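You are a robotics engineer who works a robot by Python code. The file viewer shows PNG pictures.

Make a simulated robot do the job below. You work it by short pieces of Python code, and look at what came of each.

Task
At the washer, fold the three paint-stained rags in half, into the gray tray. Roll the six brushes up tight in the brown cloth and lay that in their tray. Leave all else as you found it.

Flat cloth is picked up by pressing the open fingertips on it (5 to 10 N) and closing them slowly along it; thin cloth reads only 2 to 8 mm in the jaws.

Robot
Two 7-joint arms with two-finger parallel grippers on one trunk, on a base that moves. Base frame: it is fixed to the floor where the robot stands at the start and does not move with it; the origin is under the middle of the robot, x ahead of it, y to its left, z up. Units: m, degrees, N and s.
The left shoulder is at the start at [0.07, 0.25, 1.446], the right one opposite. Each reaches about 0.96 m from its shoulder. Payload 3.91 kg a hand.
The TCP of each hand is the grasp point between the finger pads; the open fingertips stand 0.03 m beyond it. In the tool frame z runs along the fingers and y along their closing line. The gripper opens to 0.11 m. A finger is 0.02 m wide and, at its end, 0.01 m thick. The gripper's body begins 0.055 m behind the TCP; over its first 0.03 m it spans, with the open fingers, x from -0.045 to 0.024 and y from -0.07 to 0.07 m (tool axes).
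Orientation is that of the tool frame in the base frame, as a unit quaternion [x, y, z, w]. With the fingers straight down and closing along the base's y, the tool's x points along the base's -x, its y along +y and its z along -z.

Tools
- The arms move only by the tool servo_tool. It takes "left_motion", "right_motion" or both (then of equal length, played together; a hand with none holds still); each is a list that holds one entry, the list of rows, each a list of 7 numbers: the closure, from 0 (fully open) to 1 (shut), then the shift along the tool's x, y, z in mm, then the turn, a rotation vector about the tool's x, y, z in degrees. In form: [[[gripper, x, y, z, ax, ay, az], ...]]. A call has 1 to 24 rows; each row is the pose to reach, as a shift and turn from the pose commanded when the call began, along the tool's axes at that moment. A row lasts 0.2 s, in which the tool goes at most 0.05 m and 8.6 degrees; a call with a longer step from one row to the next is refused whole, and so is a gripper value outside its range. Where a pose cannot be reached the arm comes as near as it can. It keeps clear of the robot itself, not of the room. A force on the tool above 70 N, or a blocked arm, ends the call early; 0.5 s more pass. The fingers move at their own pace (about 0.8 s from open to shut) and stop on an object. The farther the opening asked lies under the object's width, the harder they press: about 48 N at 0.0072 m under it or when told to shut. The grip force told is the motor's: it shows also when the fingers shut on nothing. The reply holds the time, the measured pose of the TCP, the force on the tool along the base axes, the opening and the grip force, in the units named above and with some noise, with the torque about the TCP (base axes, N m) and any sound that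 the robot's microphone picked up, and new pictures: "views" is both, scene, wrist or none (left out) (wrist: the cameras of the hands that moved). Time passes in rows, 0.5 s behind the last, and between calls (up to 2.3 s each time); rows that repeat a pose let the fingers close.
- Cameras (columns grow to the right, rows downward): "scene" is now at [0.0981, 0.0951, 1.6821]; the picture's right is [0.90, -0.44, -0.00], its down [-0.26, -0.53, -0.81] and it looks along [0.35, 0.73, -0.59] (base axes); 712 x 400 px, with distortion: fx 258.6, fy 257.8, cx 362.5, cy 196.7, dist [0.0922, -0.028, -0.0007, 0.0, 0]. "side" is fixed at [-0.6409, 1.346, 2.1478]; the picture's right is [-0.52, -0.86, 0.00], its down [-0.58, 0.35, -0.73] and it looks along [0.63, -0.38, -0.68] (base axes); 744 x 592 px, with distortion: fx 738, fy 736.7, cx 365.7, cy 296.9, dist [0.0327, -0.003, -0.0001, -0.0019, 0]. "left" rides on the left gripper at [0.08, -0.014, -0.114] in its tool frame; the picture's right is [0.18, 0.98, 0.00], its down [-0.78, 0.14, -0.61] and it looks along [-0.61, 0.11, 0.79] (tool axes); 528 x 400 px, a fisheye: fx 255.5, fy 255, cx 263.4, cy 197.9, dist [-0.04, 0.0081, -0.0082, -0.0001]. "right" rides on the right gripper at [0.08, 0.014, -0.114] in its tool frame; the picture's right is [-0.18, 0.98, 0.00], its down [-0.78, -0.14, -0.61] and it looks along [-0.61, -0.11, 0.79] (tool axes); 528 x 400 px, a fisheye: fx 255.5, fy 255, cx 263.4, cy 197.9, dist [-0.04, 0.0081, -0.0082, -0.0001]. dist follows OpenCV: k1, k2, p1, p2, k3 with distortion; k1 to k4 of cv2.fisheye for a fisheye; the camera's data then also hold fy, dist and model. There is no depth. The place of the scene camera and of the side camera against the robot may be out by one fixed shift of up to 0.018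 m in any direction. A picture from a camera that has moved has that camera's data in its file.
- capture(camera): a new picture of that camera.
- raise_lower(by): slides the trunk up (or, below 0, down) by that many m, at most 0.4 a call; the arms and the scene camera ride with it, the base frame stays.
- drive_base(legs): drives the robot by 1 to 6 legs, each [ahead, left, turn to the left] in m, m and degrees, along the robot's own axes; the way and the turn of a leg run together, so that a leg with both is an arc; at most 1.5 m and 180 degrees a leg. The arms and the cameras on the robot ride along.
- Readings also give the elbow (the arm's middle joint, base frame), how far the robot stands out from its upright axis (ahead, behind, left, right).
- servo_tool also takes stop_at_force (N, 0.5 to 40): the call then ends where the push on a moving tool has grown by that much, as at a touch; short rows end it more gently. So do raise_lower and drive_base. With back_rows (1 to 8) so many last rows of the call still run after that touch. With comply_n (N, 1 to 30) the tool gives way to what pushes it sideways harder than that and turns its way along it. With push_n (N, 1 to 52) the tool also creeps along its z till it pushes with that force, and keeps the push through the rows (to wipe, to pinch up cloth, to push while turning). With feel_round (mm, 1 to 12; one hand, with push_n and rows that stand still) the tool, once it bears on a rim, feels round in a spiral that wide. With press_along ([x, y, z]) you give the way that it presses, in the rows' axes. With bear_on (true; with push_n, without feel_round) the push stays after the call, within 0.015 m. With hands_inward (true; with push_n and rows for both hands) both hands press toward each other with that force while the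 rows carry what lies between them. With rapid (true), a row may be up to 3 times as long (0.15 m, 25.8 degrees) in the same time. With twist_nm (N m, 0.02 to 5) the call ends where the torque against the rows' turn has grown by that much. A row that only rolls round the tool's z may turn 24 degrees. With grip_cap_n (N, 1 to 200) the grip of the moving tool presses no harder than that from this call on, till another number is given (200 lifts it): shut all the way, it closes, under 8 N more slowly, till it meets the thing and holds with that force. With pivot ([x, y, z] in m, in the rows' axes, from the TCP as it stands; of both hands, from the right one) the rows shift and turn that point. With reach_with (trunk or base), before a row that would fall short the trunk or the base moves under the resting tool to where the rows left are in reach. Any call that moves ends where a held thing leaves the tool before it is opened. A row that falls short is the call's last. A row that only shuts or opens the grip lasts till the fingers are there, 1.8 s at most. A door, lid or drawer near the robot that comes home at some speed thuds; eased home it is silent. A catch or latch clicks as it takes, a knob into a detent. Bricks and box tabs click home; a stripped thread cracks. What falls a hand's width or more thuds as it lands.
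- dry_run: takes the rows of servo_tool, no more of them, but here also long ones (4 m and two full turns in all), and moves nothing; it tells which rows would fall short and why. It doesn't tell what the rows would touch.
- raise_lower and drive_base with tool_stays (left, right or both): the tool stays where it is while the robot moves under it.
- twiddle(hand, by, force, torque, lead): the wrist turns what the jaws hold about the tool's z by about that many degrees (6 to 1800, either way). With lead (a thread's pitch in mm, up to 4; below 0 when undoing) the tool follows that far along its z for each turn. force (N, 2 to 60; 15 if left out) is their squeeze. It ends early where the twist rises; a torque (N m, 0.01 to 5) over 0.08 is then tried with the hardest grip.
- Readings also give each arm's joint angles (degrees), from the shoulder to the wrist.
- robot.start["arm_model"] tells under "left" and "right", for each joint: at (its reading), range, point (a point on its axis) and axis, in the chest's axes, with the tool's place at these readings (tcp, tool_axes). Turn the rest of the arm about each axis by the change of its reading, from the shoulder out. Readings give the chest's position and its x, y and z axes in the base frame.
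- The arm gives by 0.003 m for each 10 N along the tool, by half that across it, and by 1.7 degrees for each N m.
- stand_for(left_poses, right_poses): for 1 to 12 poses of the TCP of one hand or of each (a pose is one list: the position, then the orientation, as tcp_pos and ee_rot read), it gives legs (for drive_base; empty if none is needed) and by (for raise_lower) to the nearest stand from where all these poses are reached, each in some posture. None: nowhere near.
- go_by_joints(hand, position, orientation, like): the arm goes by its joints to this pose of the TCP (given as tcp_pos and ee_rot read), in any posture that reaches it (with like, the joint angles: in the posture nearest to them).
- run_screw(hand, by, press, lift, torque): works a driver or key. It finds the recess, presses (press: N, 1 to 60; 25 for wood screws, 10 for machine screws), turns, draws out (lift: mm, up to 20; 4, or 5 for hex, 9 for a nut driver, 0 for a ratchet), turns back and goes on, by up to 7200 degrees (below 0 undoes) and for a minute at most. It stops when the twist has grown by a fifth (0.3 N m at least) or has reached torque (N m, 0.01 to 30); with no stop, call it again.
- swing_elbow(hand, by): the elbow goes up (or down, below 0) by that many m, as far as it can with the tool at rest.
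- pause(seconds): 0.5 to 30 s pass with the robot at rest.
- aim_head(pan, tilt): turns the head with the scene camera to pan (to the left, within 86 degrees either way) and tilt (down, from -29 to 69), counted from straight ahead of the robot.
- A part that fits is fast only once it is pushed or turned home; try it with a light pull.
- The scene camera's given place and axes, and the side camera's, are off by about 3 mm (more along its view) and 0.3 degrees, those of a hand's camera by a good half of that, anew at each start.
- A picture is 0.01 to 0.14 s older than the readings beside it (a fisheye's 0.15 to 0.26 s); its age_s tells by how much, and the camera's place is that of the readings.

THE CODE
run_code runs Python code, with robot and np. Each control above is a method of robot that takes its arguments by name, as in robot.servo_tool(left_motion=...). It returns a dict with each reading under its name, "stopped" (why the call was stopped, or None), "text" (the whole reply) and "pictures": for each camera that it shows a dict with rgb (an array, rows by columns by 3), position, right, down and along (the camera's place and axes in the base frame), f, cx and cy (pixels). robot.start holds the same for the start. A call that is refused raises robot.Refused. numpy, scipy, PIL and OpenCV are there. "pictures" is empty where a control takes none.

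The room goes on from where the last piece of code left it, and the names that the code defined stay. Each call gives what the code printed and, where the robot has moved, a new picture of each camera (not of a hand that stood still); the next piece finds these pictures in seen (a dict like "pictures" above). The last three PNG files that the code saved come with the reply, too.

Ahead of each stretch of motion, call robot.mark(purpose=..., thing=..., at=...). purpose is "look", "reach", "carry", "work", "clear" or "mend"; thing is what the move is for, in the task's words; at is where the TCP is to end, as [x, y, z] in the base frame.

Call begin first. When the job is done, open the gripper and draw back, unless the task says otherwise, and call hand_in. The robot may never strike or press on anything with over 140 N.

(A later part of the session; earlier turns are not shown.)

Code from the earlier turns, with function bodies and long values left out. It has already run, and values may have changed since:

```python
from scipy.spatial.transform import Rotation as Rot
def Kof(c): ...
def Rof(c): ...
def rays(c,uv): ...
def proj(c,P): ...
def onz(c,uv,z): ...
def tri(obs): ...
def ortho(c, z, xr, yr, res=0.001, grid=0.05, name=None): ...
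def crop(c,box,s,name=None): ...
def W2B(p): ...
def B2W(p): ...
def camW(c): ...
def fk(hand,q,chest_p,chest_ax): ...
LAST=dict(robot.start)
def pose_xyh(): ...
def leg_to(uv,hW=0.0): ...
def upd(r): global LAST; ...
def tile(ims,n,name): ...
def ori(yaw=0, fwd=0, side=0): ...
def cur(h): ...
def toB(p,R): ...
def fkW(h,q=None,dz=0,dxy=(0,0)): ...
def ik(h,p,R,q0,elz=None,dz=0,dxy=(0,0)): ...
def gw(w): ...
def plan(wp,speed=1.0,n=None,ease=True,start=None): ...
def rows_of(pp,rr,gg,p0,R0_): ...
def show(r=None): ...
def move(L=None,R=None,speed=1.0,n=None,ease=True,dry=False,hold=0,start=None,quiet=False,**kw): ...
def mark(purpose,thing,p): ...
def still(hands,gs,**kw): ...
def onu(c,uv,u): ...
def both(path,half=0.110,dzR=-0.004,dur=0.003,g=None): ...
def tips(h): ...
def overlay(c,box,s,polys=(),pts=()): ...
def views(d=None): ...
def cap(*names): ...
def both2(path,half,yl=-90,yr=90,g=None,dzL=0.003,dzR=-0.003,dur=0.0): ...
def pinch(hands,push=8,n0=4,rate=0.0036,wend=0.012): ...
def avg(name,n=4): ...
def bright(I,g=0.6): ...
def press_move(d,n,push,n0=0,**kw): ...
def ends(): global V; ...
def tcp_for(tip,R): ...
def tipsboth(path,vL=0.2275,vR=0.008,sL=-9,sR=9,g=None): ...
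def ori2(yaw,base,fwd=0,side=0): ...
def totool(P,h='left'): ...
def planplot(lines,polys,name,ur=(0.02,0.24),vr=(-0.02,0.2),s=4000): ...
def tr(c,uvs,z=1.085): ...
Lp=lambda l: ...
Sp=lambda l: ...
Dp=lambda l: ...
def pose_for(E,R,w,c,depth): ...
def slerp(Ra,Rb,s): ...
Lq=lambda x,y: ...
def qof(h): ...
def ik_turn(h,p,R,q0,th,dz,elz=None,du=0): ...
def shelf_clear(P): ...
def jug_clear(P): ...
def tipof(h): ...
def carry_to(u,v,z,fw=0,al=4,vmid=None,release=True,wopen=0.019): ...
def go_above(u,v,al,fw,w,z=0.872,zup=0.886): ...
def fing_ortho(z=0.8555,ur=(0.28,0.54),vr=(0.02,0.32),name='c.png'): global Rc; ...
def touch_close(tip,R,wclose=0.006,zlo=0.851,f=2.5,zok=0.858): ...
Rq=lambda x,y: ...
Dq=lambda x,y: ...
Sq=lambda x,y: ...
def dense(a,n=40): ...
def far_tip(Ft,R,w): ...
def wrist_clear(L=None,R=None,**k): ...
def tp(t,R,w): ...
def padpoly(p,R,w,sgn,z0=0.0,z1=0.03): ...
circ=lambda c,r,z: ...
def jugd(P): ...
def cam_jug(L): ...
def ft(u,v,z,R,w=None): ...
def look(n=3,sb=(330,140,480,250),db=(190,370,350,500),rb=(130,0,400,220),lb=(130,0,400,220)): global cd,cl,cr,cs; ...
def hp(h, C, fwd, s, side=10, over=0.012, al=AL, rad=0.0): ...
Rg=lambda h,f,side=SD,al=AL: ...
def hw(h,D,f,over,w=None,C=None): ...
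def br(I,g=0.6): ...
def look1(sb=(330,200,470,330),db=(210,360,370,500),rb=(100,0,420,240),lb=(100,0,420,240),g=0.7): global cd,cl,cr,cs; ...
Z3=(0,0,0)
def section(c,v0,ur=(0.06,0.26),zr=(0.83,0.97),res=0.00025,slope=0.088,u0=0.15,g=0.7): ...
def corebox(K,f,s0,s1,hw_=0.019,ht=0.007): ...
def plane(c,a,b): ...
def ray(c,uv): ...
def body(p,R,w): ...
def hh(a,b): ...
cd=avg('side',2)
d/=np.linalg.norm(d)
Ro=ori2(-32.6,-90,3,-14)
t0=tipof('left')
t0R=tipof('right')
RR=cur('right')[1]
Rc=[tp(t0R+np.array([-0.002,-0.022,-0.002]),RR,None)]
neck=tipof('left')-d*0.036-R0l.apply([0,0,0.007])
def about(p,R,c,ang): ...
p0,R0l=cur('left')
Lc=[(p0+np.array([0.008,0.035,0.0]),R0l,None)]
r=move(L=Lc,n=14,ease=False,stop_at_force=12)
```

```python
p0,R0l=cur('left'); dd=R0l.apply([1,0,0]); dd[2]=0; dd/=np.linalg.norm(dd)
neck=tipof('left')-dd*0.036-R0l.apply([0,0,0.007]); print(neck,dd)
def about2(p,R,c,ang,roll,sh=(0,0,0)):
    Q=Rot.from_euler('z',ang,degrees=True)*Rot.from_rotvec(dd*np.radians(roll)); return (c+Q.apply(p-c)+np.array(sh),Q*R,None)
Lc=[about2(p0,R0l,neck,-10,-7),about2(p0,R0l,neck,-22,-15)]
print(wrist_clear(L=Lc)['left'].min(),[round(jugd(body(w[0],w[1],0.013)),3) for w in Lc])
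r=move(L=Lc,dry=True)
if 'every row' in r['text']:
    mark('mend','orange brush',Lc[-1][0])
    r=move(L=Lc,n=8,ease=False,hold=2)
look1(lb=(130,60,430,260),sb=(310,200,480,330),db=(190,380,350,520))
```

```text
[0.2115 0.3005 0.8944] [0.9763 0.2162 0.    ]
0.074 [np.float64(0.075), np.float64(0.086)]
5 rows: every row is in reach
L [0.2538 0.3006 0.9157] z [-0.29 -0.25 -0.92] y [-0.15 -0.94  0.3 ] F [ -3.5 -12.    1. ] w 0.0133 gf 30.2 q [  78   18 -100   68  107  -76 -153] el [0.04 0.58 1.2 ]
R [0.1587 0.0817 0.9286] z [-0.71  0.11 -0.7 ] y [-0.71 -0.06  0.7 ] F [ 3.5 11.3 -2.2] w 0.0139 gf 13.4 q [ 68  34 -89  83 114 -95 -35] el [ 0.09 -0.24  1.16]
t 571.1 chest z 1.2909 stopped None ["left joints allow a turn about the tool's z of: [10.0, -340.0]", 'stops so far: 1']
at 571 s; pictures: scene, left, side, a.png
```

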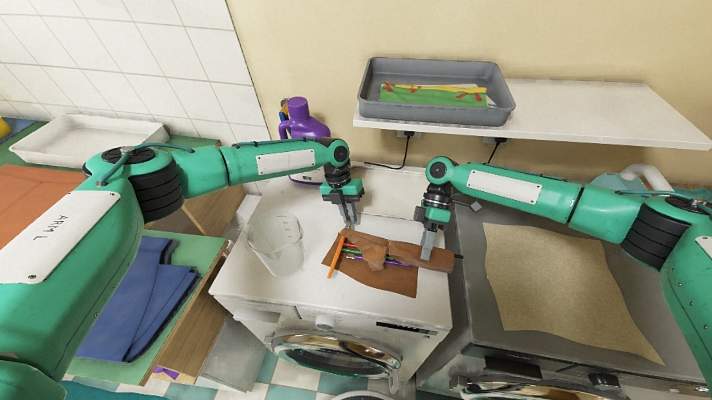

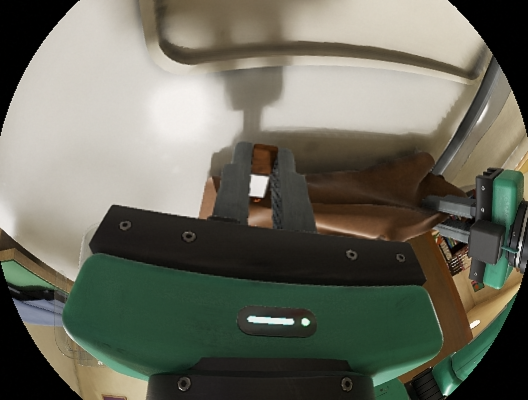

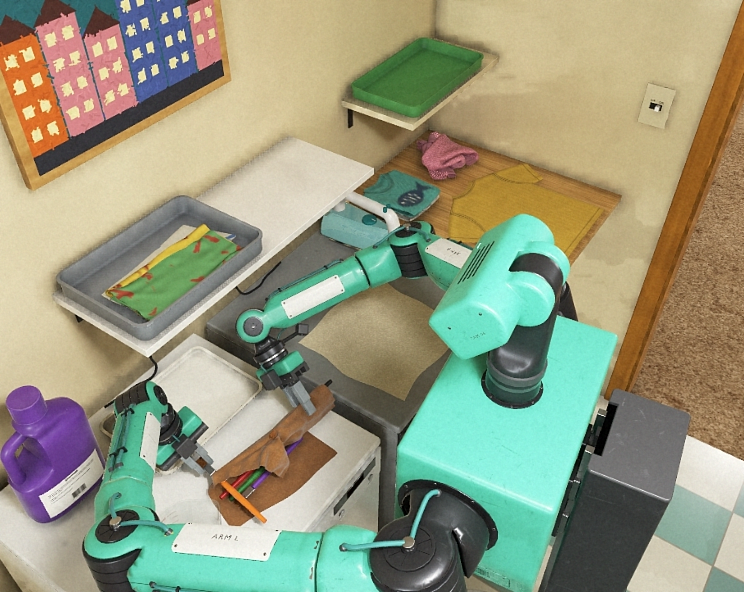

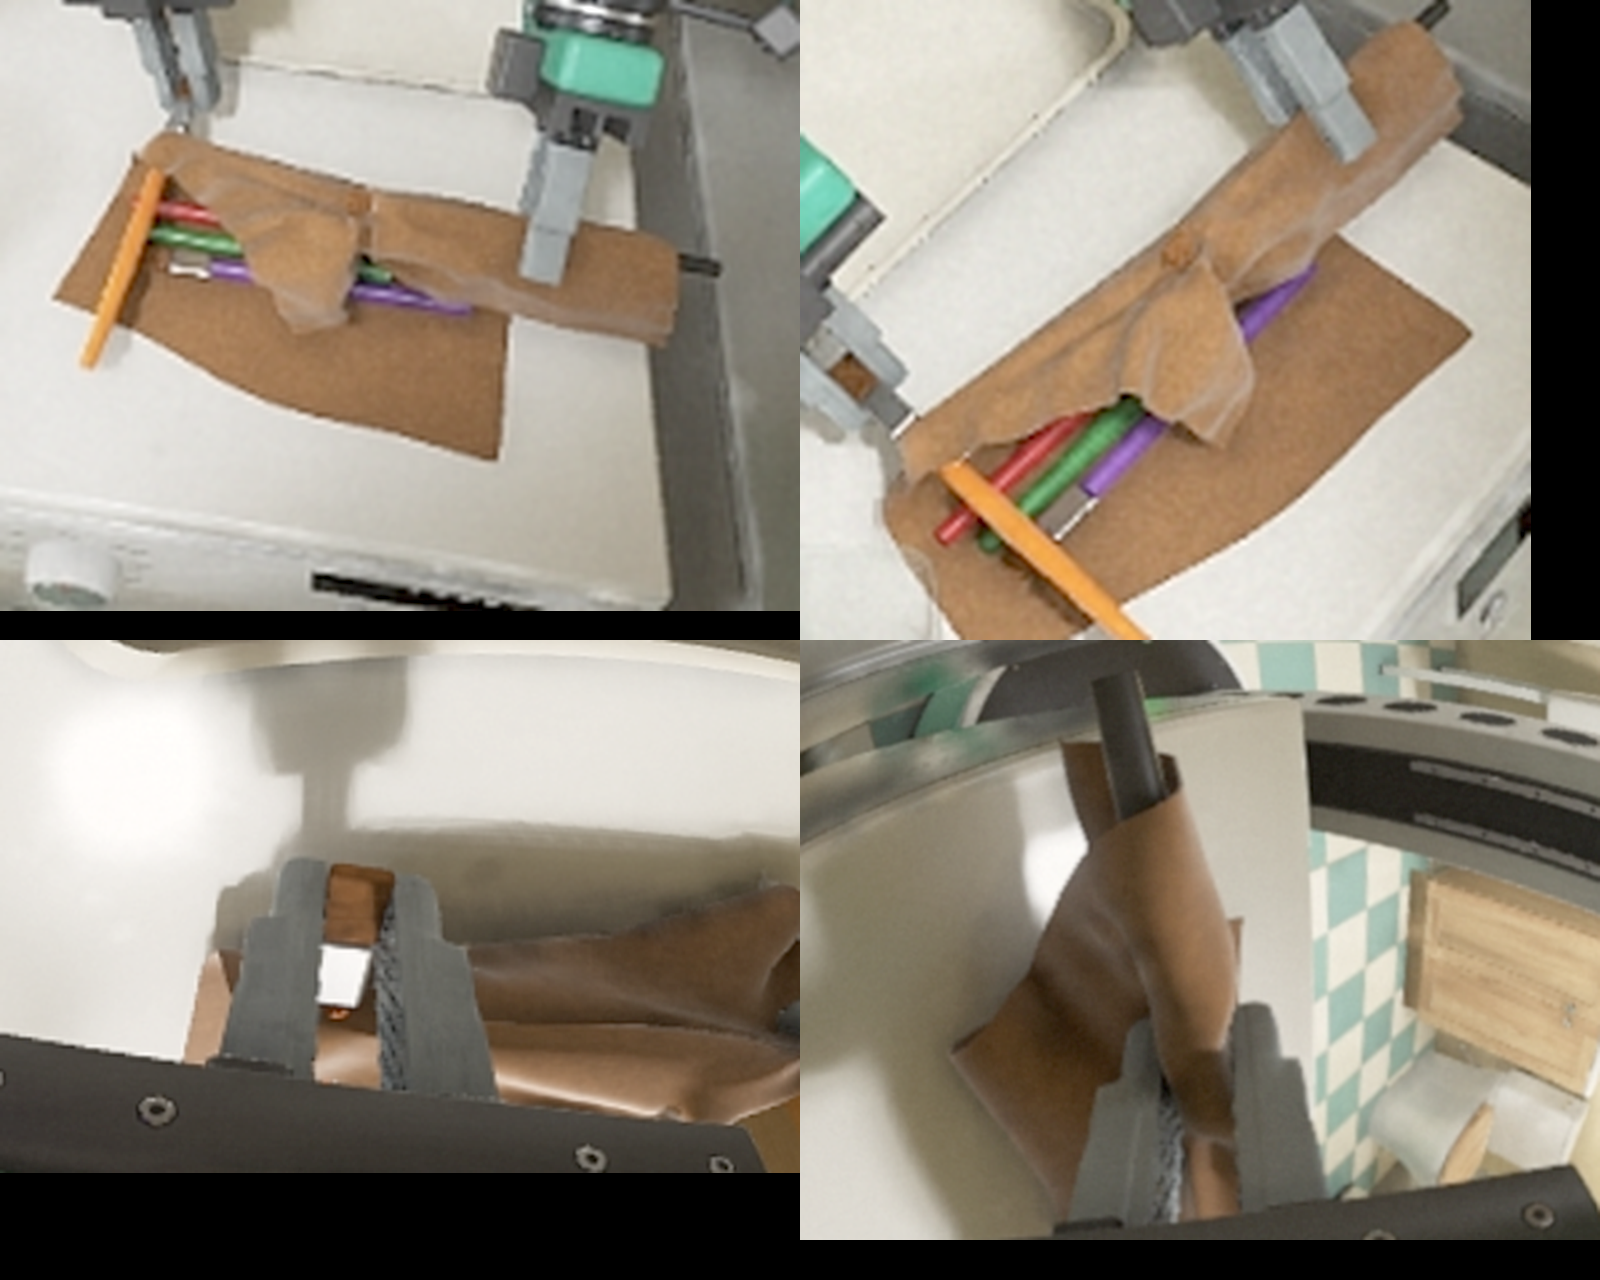

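```python
Lc=[about2(p0,R0l,neck,a,rl) for a,rl in ((-5,-8),(12,-3),(28,0),(44,0))]
print(wrist_clear(L=Lc)['left'].min(),[round(jugd(body(w[0],w[1],0.013)),3) for w in Lc])
r=move(L=Lc,dry=True)
if 'every row' in r['text']:
    mark('mend','orange brush',Lc[-1][0])
    r=move(L=Lc,n=14,ease=False,hold=1)
look1(lb=(130,60,430,260),sb=(310,200,480,330),db=(190,380,350,520))
```

```text
0.086 [np.float64(0.067), np.float64(0.05), np.float64(0.034), np.float64(0.021)]
11 rows: every row is in reach
L [0.2342 0.3354 0.9175] z [-0.1  -0.23 -0.97] y [ 0.83 -0.55  0.05] F [ -3.8 -13.2   0.8] w 0.0133 gf 30.0 q [  83   26 -108   83  100  -62  -79] el [0.01 0.63 1.24]
R [0.1591 0.0826 0.9292] z [-0.71  0.11 -0.7 ] y [-0.71 -0.06  0.7 ] F [ 4.2 12.7 -2.1] w 0.0139 gf 12.9 q [ 68  34 -89  83 114 -95 -35] el [ 0.09 -0.24  1.16]
t 574.8 chest z 1.2914 stopped None ["left joints allow a turn about the tool's z of: [90.0, -270.0]", 'stops so far: 1']
at 575 s; pictures: scene, left, side, a.png
```

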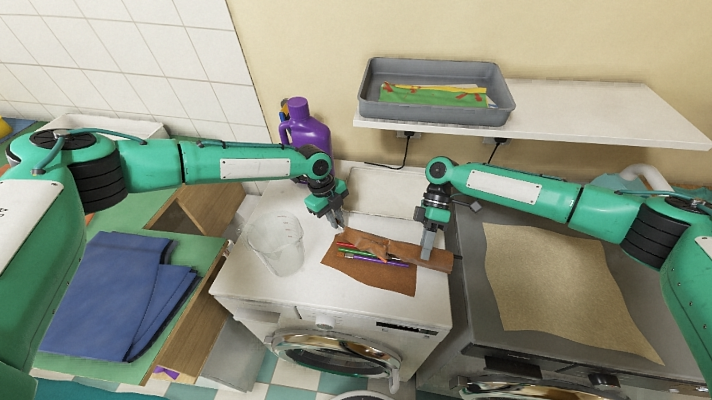

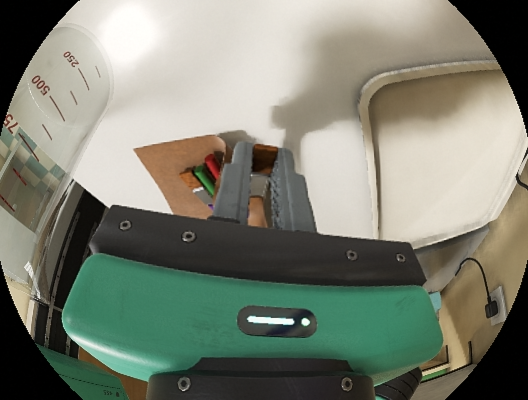

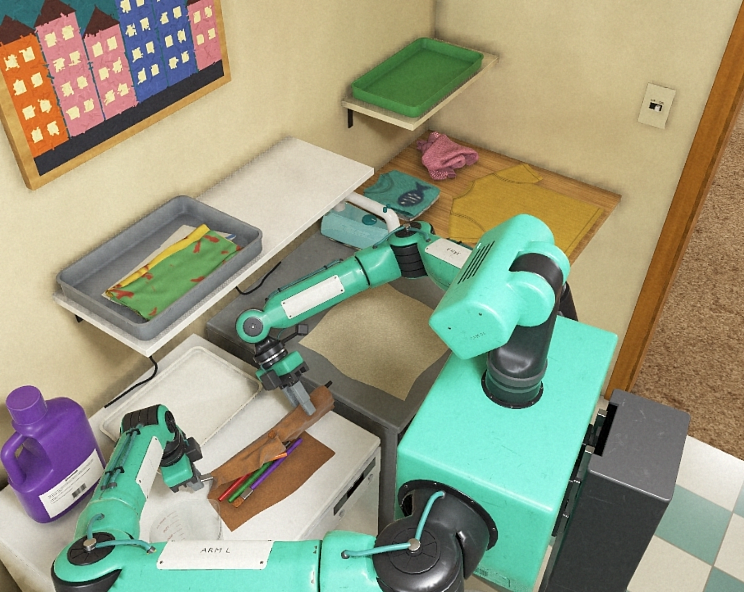

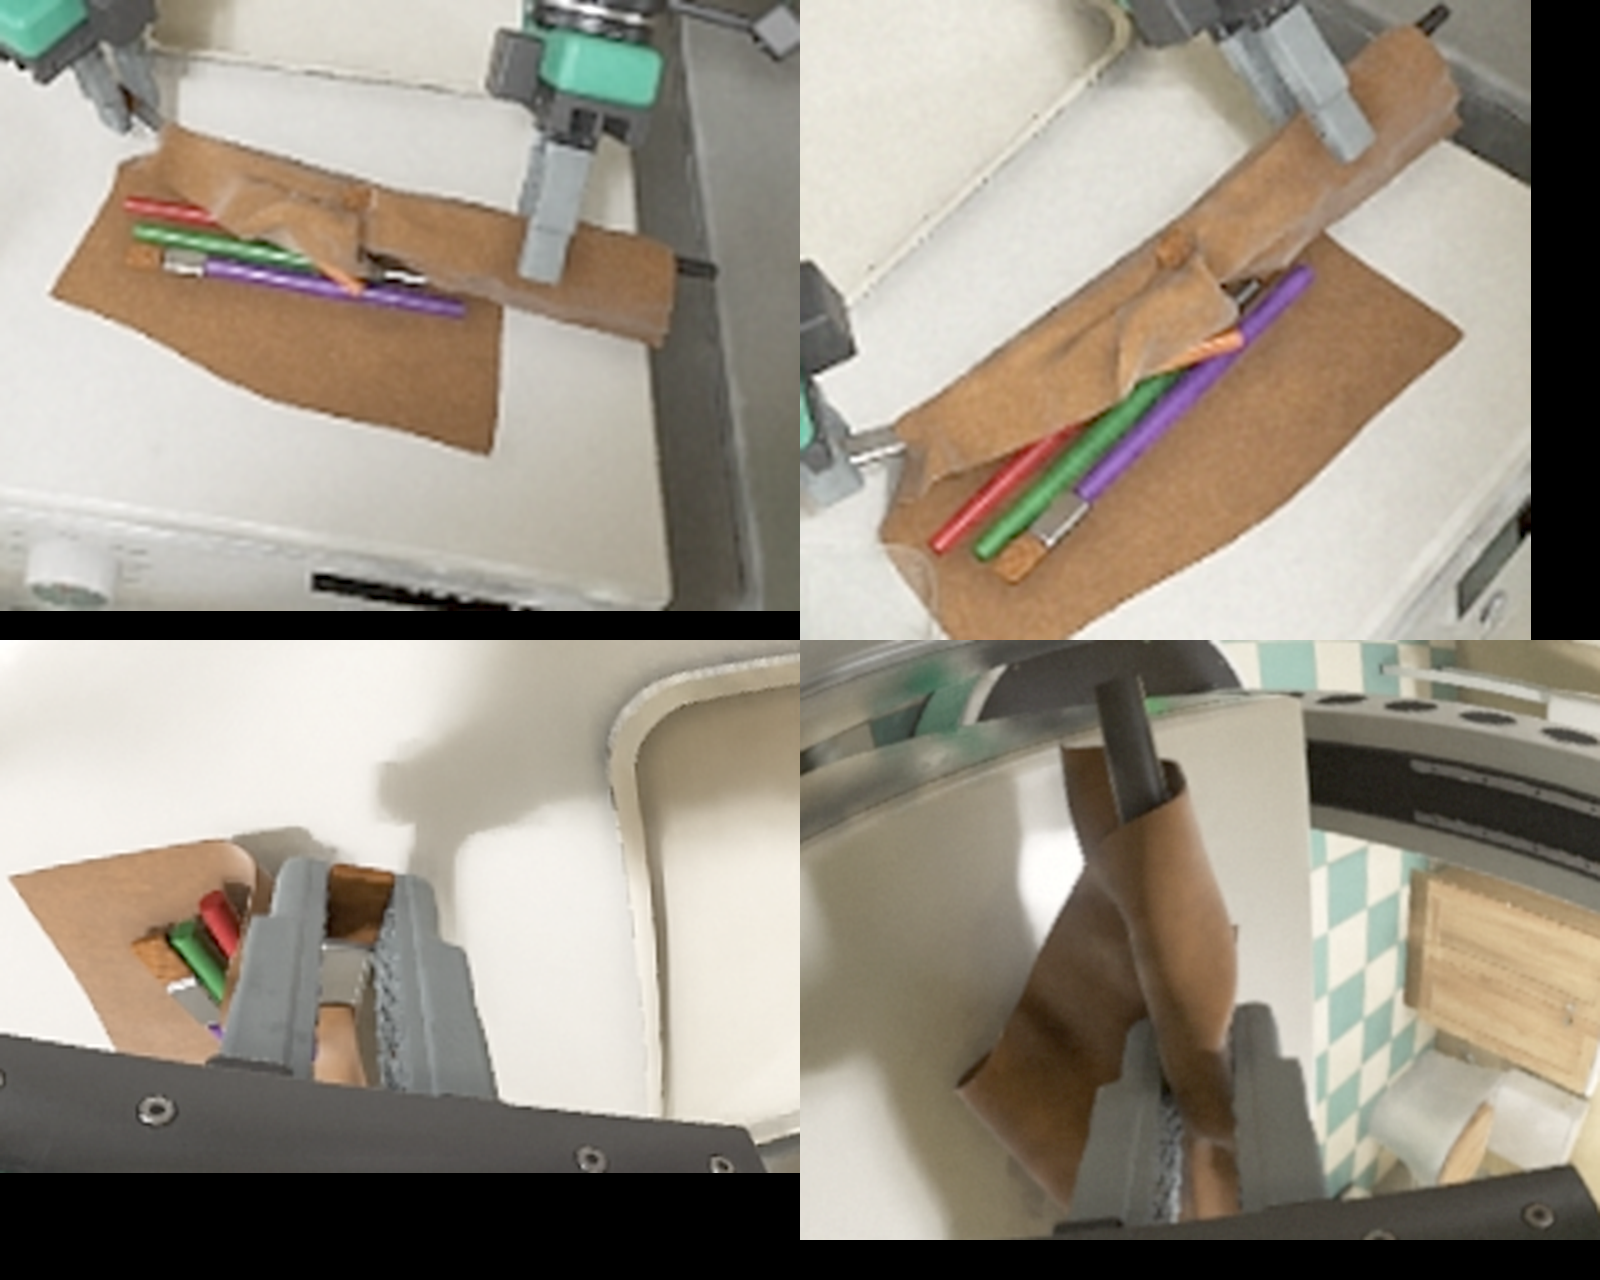

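```python
def botd(P):
    dd_=np.c_[np.maximum(0.40-P[:,0],0),np.maximum(0.385-P[:,1],0),np.maximum(P[:,2]-1.13,0)]
    return np.linalg.norm(dd_,axis=1).min()
pR,RR=cur('right')
SH=np.array([-0.012,-0.035,0.0])
st=[(28,-3,0.3,0.005),(10,-12,0.6,0.015),(-2,-26,0.9,0.025),(-6,-42,1,0.03),(-6,-58,1,0.035)]
Lc=[about2(p0,R0l,neck,a,rl,SH*t+[0,0,z]) for a,rl,t,z in st]
pRc=pR-np.array([0.0007,0.003,0.0])
Rc=[(pRc+SH*t+[0,0,-0.012*t],RR,None) for a,rl,t,z in st]
print(wrist_clear(L=Lc)['left'].min(),[(round(jugd(body(w[0],w[1],0.013)),3),round(botd(body(w[0],w[1],0.013)),3),round(body(w[0],w[1],0.013)[:,2].min(),3)) for w in Lc])
q=LAST['left_joint angles']
for w in Lc:
    q,e,el=ik('left',w[0],w[1],q,1.22); P,_=fkW('left',q); print(q,e,el,jug_clear(P),shelf_clear(P),round(botd(np.linspace(P[3],P[5],20)),3))
r=move(L=Lc,R=Rc,dry=True)
```

```text
0.105 [(np.float64(0.031), np.float64(0.041), np.float64(0.888)), (np.float64(0.045), np.float64(0.043), np.float64(0.895)), (np.float64(0.053), np.float64(0.034), np.float64(0.901)), (np.float64(0.053), np.float64(0.03), np.float64(0.903)), (np.float64(0.047), np.float64(0.03), np.float64(0.902))]
[  80.   25. -102.   80.   98.  -67.  -95.] 0.0 [0.02  0.619 1.22 ] 0.133 0.109 0.135
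[  80.   24. -101.   80.  103.  -65. -117.] 0.0 [0.021 0.617 1.22 ] 0.14 0.098 0.137
[  79.   26. -102.   79.  116.  -59. -139.] 0.0 [0.016 0.625 1.22 ] 0.122 0.123 0.132
[  79.   28. -107.   76.  138.  -53. -164.] 0.0 [0.009 0.636 1.219] 0.092 0.17 0.13
[  62.   30.  -83.   73.  134.  -61. -172.] 0.0003 [-0.034  0.648  1.129] 0.05 0.209 0.133
13 rows: every row is in reach
at 576 s; pictures: scene, side
```

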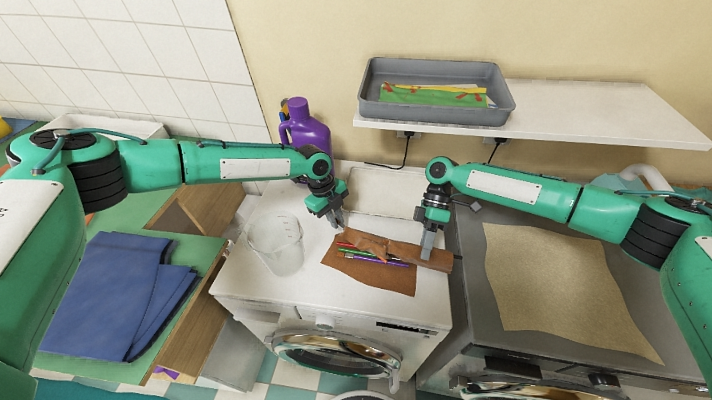

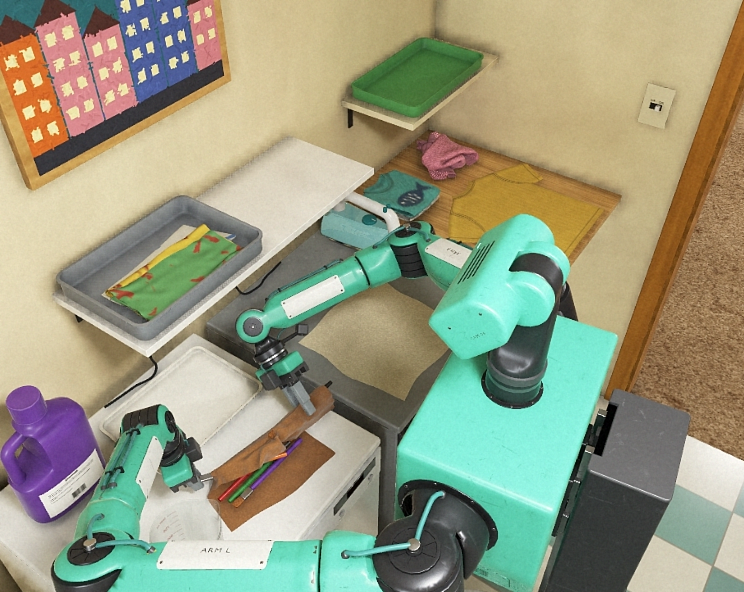

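```python
st=[(28,-3,0.3,0.005),(12,-12,0.6,0.018),(3,-26,0.9,0.032),(2,-42,1,0.045)]
Lc=[about2(p0,R0l,neck,a,rl,SH*t+[0,-0.002*t,z]) for a,rl,t,z in st]
Rc=[(pRc+SH*t+[0,0,-0.012*t],RR,None) for a,rl,t,z in st]
mark('mend','orange brush',Lc[-1][0])
r=move(L=Lc[:3],R=Rc[:3],n=12,ease=False)
P,_=fkW('left'); print(jug_clear(P))
if abs(LAST['left_wrist_force'][0])+abs(LAST['left_wrist_force'][1])>4 and jug_clear(P)>0.1:
    r=move(L=Lc[3:],R=Rc[3:],n=5,ease=False,hold=1); P,_=fkW('left'); print(jug_clear(P))
look1(lb=(130,60,430,260),sb=(310,200,480,330),db=(190,380,350,520))
```

```text
L [0.2377 0.2897 0.944 ] z [-0.11 -0.5  -0.86] y [ 0.25 -0.85  0.47] F [ -2.4 -10.   -1.3] w 0.0133 gf 30.3 q [  76   28  -97   82  108  -59 -130] el [0.   0.64 1.2 ]
R [0.1479 0.0479 0.9183] z [-0.7   0.11 -0.7 ] y [-0.71 -0.07  0.7 ] F [2.9 9.8 0.3] w 0.0139 gf 12.8 q [ 66  39 -89  86 113 -95 -37] el [ 0.07 -0.26  1.16]
t 578.6 chest z 1.2906 stopped None ["left joints allow a turn about the tool's z of: [40.0, -330.0]", "right joints allow a turn about the tool's z of: [230.0, -130.0]", 'stops so far: 1']
0.125
L [0.2361 0.2894 0.9547] z [-0.06 -0.72 -0.69] y [ 0.19 -0.69  0.7 ] F [-1.5 -8.9 -2.1] w 0.0133 gf 30.5 q [  69   33  -88   83  117  -54 -145] el [-0.03  0.66  1.17]
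R [0.1469 0.0441 0.9179] z [-0.71  0.11 -0.7 ] y [-0.71 -0.07  0.7 ] F [2.6 8.9 0.3] w 0.0139 gf 12.8 q [ 66  39 -89  86 113 -95 -38] el [ 0.07 -0.27  1.16]
t 580.0 chest z 1.2908 stopped None ["left joints allow a turn about the tool's z of: [30.0, -340.0]", "right joints allow a turn about the tool's z of: [230.0, -130.0]", 'stops so far: 1']
0.097
at 580 s; pictures: scene, right, left, side, a.png
```

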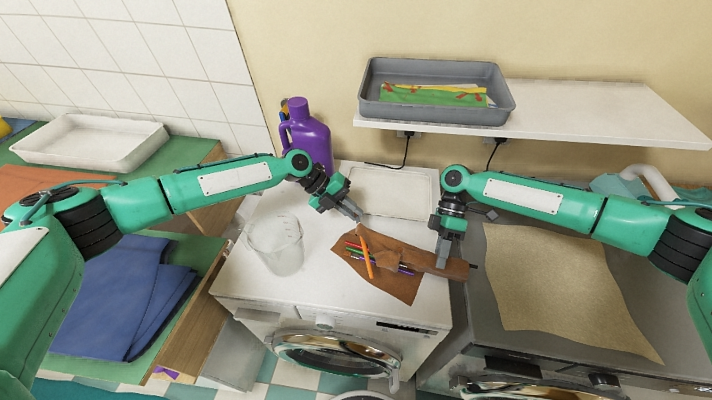

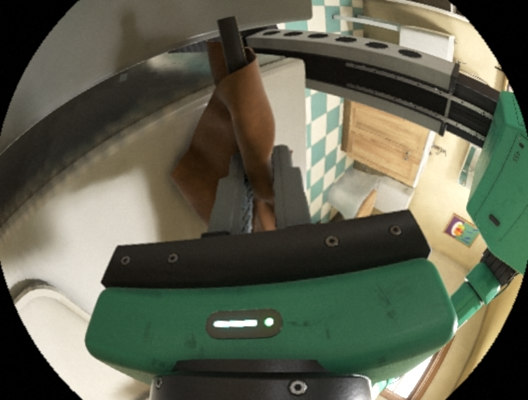

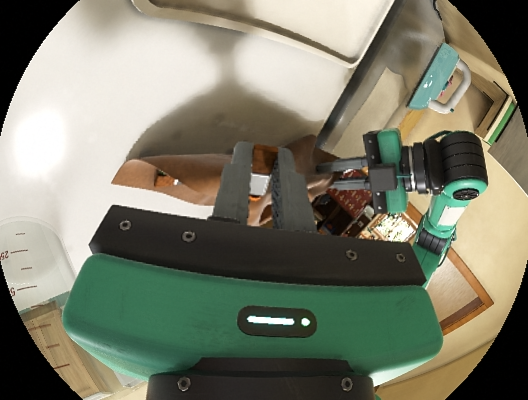

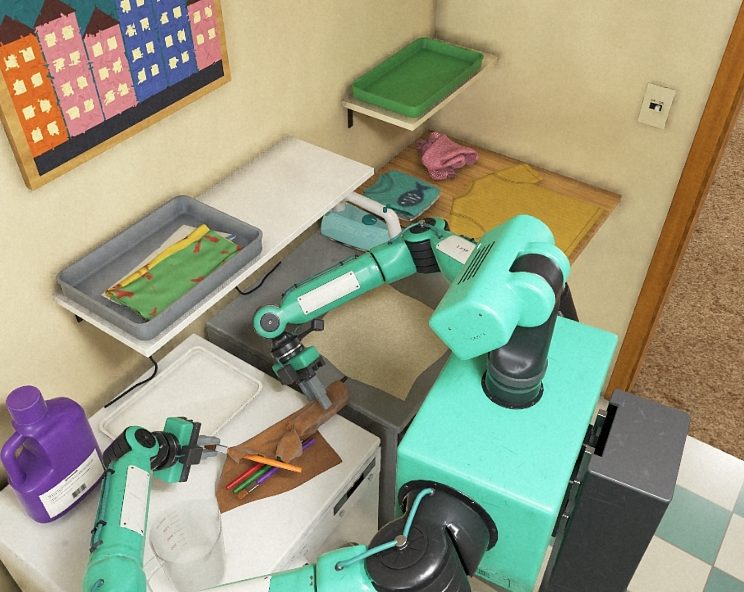

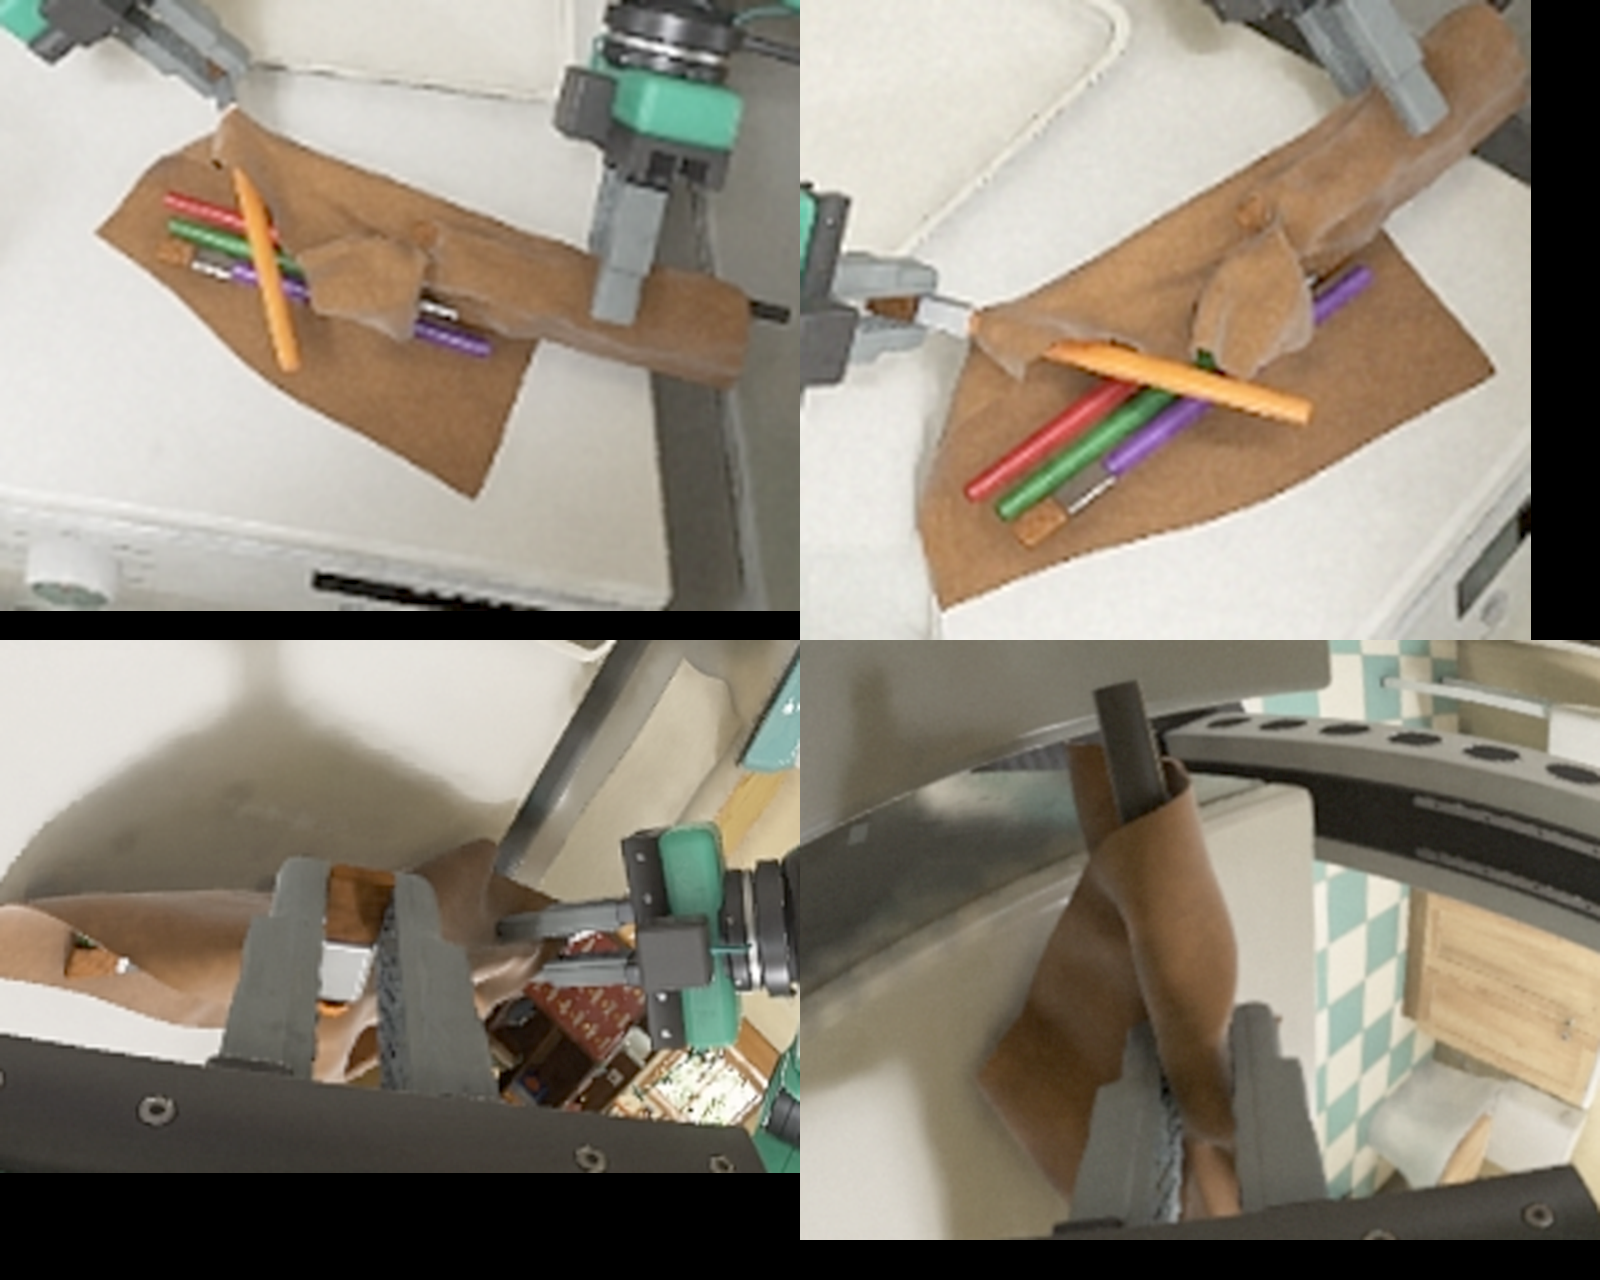

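```python
def lpose(nk,ang,roll):
    w=about2(p0,R0l,neck,ang,roll); return (w[0]+np.array(nk)-neck,w[1],None)
Lc=[lpose((0.212,0.262,0.925),3,-32),lpose((0.228,0.262,0.905),3,-24),lpose((0.235,0.264,0.895),3,-20)]
Rc=[hw('right',Z3,-45,0.018,C=np.array([0.165,0.082,0.912])),hw('right',Z3,-44,0.018,C=np.array([0.205,0.092,0.902])),hw('right',Z3,-42,0.018,C=np.array([0.228,0.094,0.881]))]
print(wrist_clear(L=Lc,R=Rc)['left'].min(),wrist_clear(L=Lc,R=Rc)['right'].min(),[(round(jugd(body(w[0],w[1],0.013)),3),round(botd(body(w[0],w[1],0.013)),3)) for w in Lc],[float(hh((a[0],a[1],0.013),(b[0],b[1],0.03))) for a,b in zip(Lc,Rc)])
q=LAST['right_joint angles']
for w in Rc:
    q,e,el=ik('right',w[0],w[1],q,1.16); P,_=fkW('right',q); print(q,e,el,shelf_clear(P),body(w[0],w[1],0.014)[:48,2].min().round(3))
r=move(L=Lc,R=Rc,dry=True)
if 'every row' in r['text']:
    mark('mend','brown cloth',Rc[-1][0])
    r=move(L=Lc,R=Rc,n=12)
    print(shelf_clear(fkW('right')[0]))
look1(lb=(130,60,430,260),sb=(310,200,480,330),db=(190,370,350,520))
```

```text
0.103 0.101 [(np.float64(0.051), np.float64(0.035)), (np.float64(0.072), np.float64(0.016)), (np.float64(0.081), np.float64(0.008))] [0.128, 0.119, 0.114]
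[ 68.  32. -91.  78. 114. -96. -38.] 0.0 [ 0.097 -0.223  1.16 ] 0.102 0.909
[ 69.  27. -92.  68. 114. -98. -44.] 0.0 [ 0.11  -0.189  1.16 ] 0.094 0.901
[ 70.  24. -95.  61. 114. -96. -48.] 0.0 [ 0.116 -0.168  1.16 ] 0.094 0.883
5 rows: every row is in reach
L [0.2741 0.286  0.9171] z [-0.14 -0.42 -0.9 ] y [ 0.25 -0.89  0.38] F [ 0.4 -0.5 -0.5] w 0.0133 gf 30.0 q [  76   21  -98   70  108  -64 -133] el [0.03 0.6  1.2 ]
R [0.2341 0.0898 0.8875] z [-0.67  0.09 -0.74] y [-0.74 -0.06  0.67] F [-0.3  0.  -0.4] w 0.0139 gf 12.8 q [ 68  25 -91  62 111 -98 -47] el [ 0.11 -0.17  1.15]
t 583.0 chest z 1.2909 stopped None ["left joints allow a turn about the tool's z of: [40.0, -330.0]", "right joints allow a turn about the tool's z of: [240.0, -120.0]", 'stops so far: 1']
0.099
at 583 s; pictures: scene, right, left, side, a.png
```

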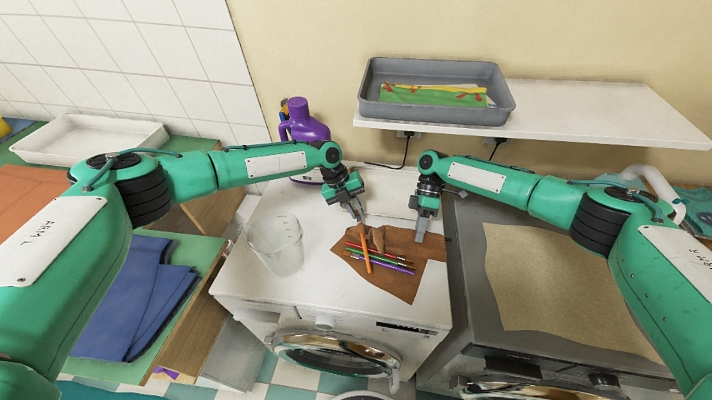

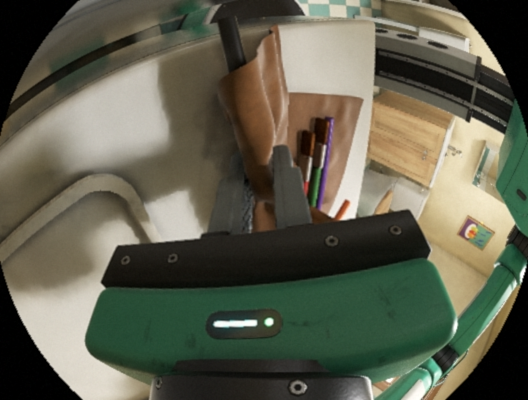

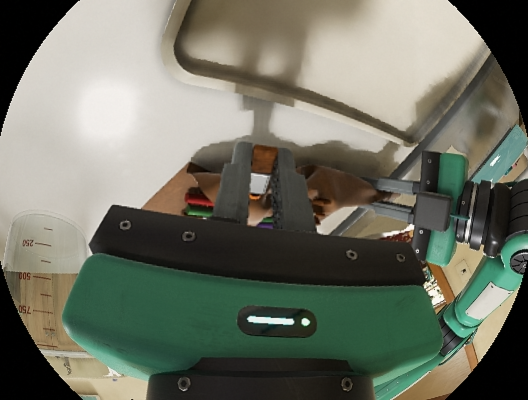

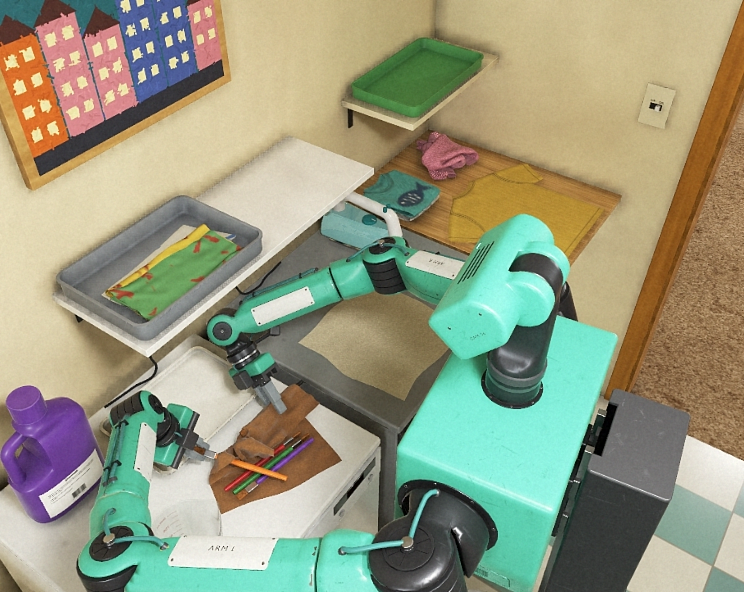

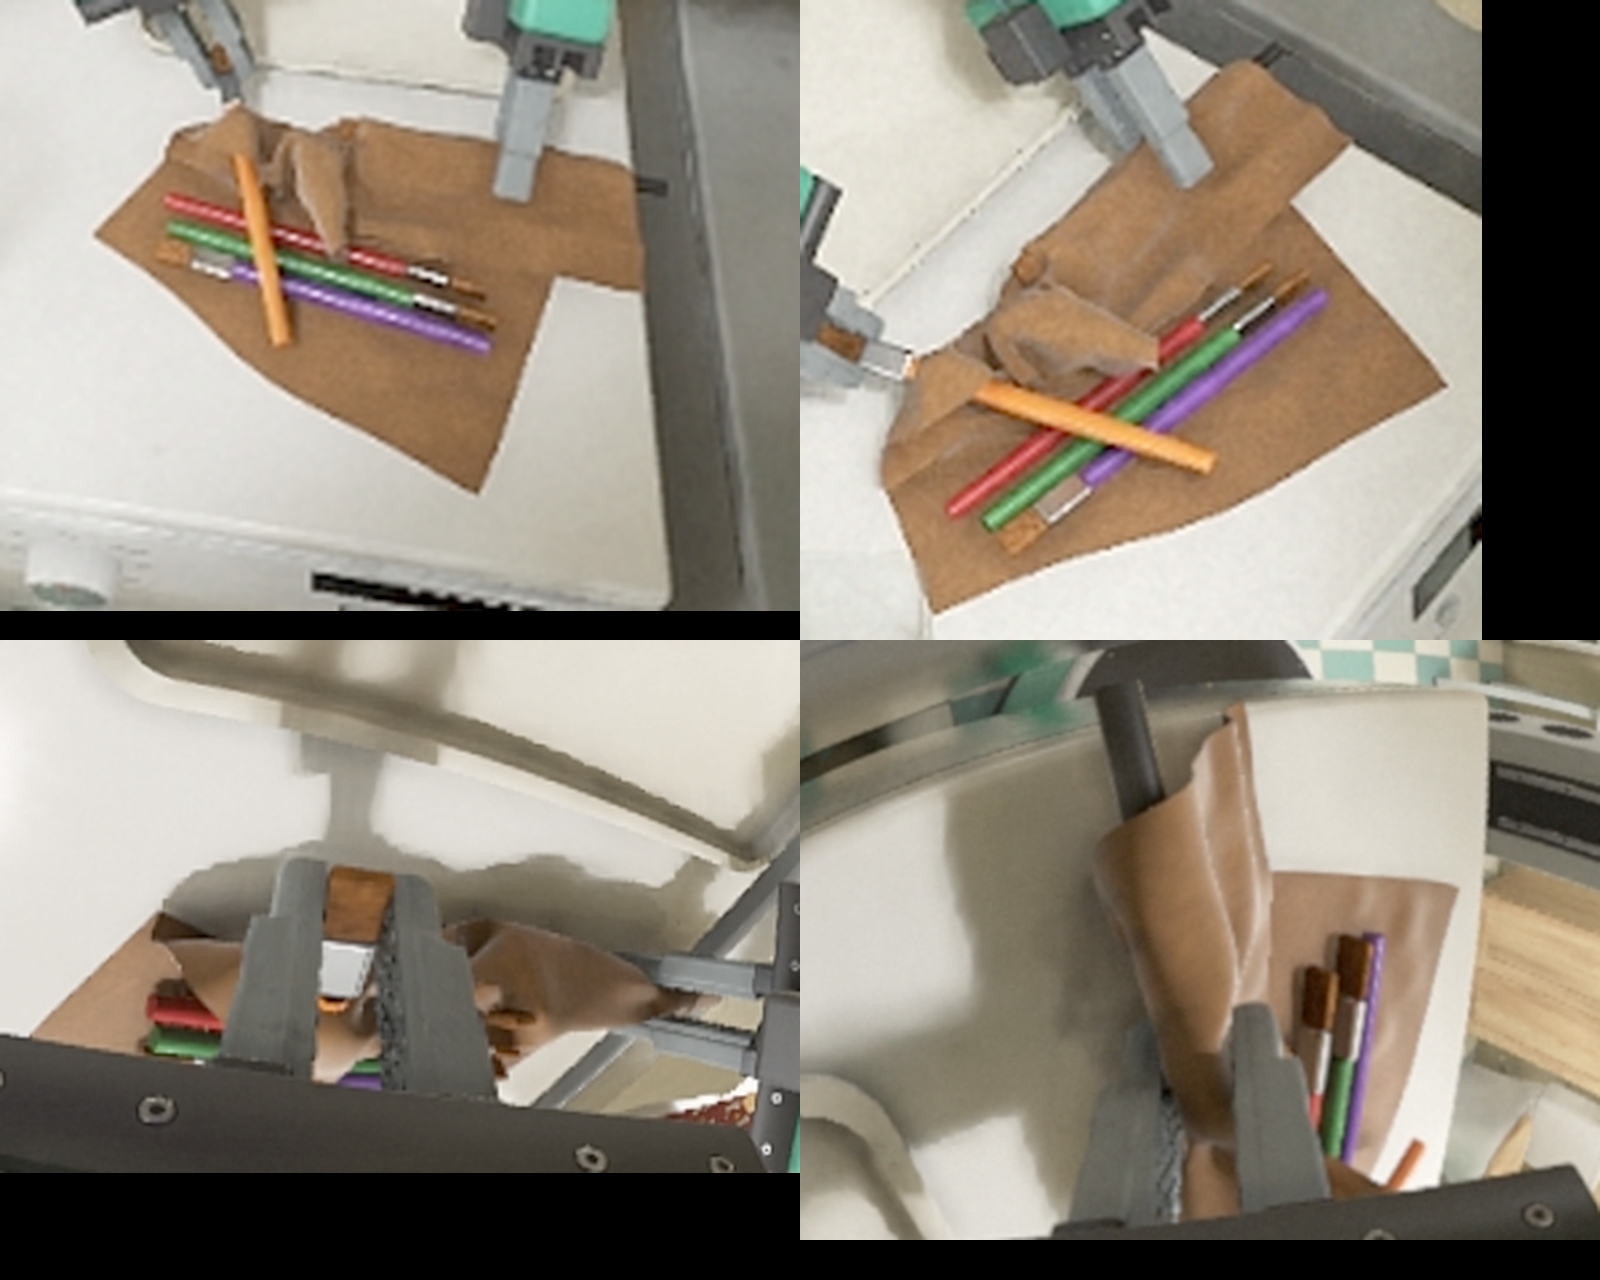

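```python
KC=np.array([0.228,0.094,0.881])
mark('clear','brown cloth',cur('right')[0])
move(R=[hw('right',(0,0,0.003),-42,0.018,0.032,C=KC)],n=2,ease=False,hold=1,quiet=True)
Rc=[hw('right',(0.002,0,-0.004),-40,-0.012,0.036,C=KC),hw('right',(0.0,0,-0.002),-30,-0.04,0.036,C=KC),tp((0.205,0.085,0.94),ori2(0,90,0,18),0.02)]
Lc=[lpose((0.228,0.264,0.895),3,-20),lpose((0.22,0.266,0.895),3,-20),lpose((0.212,0.27,0.895),3,-20)]
print(wrist_clear(R=Rc)['right'].min())
r=move(L=Lc,R=Rc,speed=0.6)
look1(lb=(130,60,430,260),sb=(310,200,480,330),db=(190,370,350,520),rb=(130,60,400,260))
B=crop(cd,(215,405,305,485),10); br(B,0.8).save('b.png')
```

```text
0.025
L [0.2554 0.2853 0.9182] z [-0.14 -0.43 -0.89] y [ 0.25 -0.89  0.39] F [ 0.7 -0.2 -0.2] w 0.0133 gf 29.7 q [  76   24  -98   76  107  -62 -130] el [0.02 0.61 1.2 ]
R [0.2545 0.0826 0.9349] z [-0.46  0.13 -0.88] y [-0.89 -0.07  0.46] F [-0.4 -0.2 -0.4] w 0.0299 gf 0.0 q [ 73  32 -90  76 104 -89 -42] el [ 0.1  -0.22  1.19]
t 586.2 chest z 1.2916 stopped stopped in row 7 (right hand): the arm was blocked (forearm on something outside); the commanded pose is now the measured one ["left joints allow a turn about the tool's z of: [40.0, -330.0]", "right joints allow a turn about the tool's z of: [220.0, -130.0]", 'the right forearm leant on something, up to 67 N', 'hardest press of base, trunk or arm so far: 66 N', 'stops so far: 2', 'stopped in row 7 (right hand): the arm was blocked (forearm on something outside); the commanded pose is now the measured one']
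at 587 s; hardest press of base, trunk or arm so far: 66 N; pictures: scene, right, left, side, a.png, b.png
```

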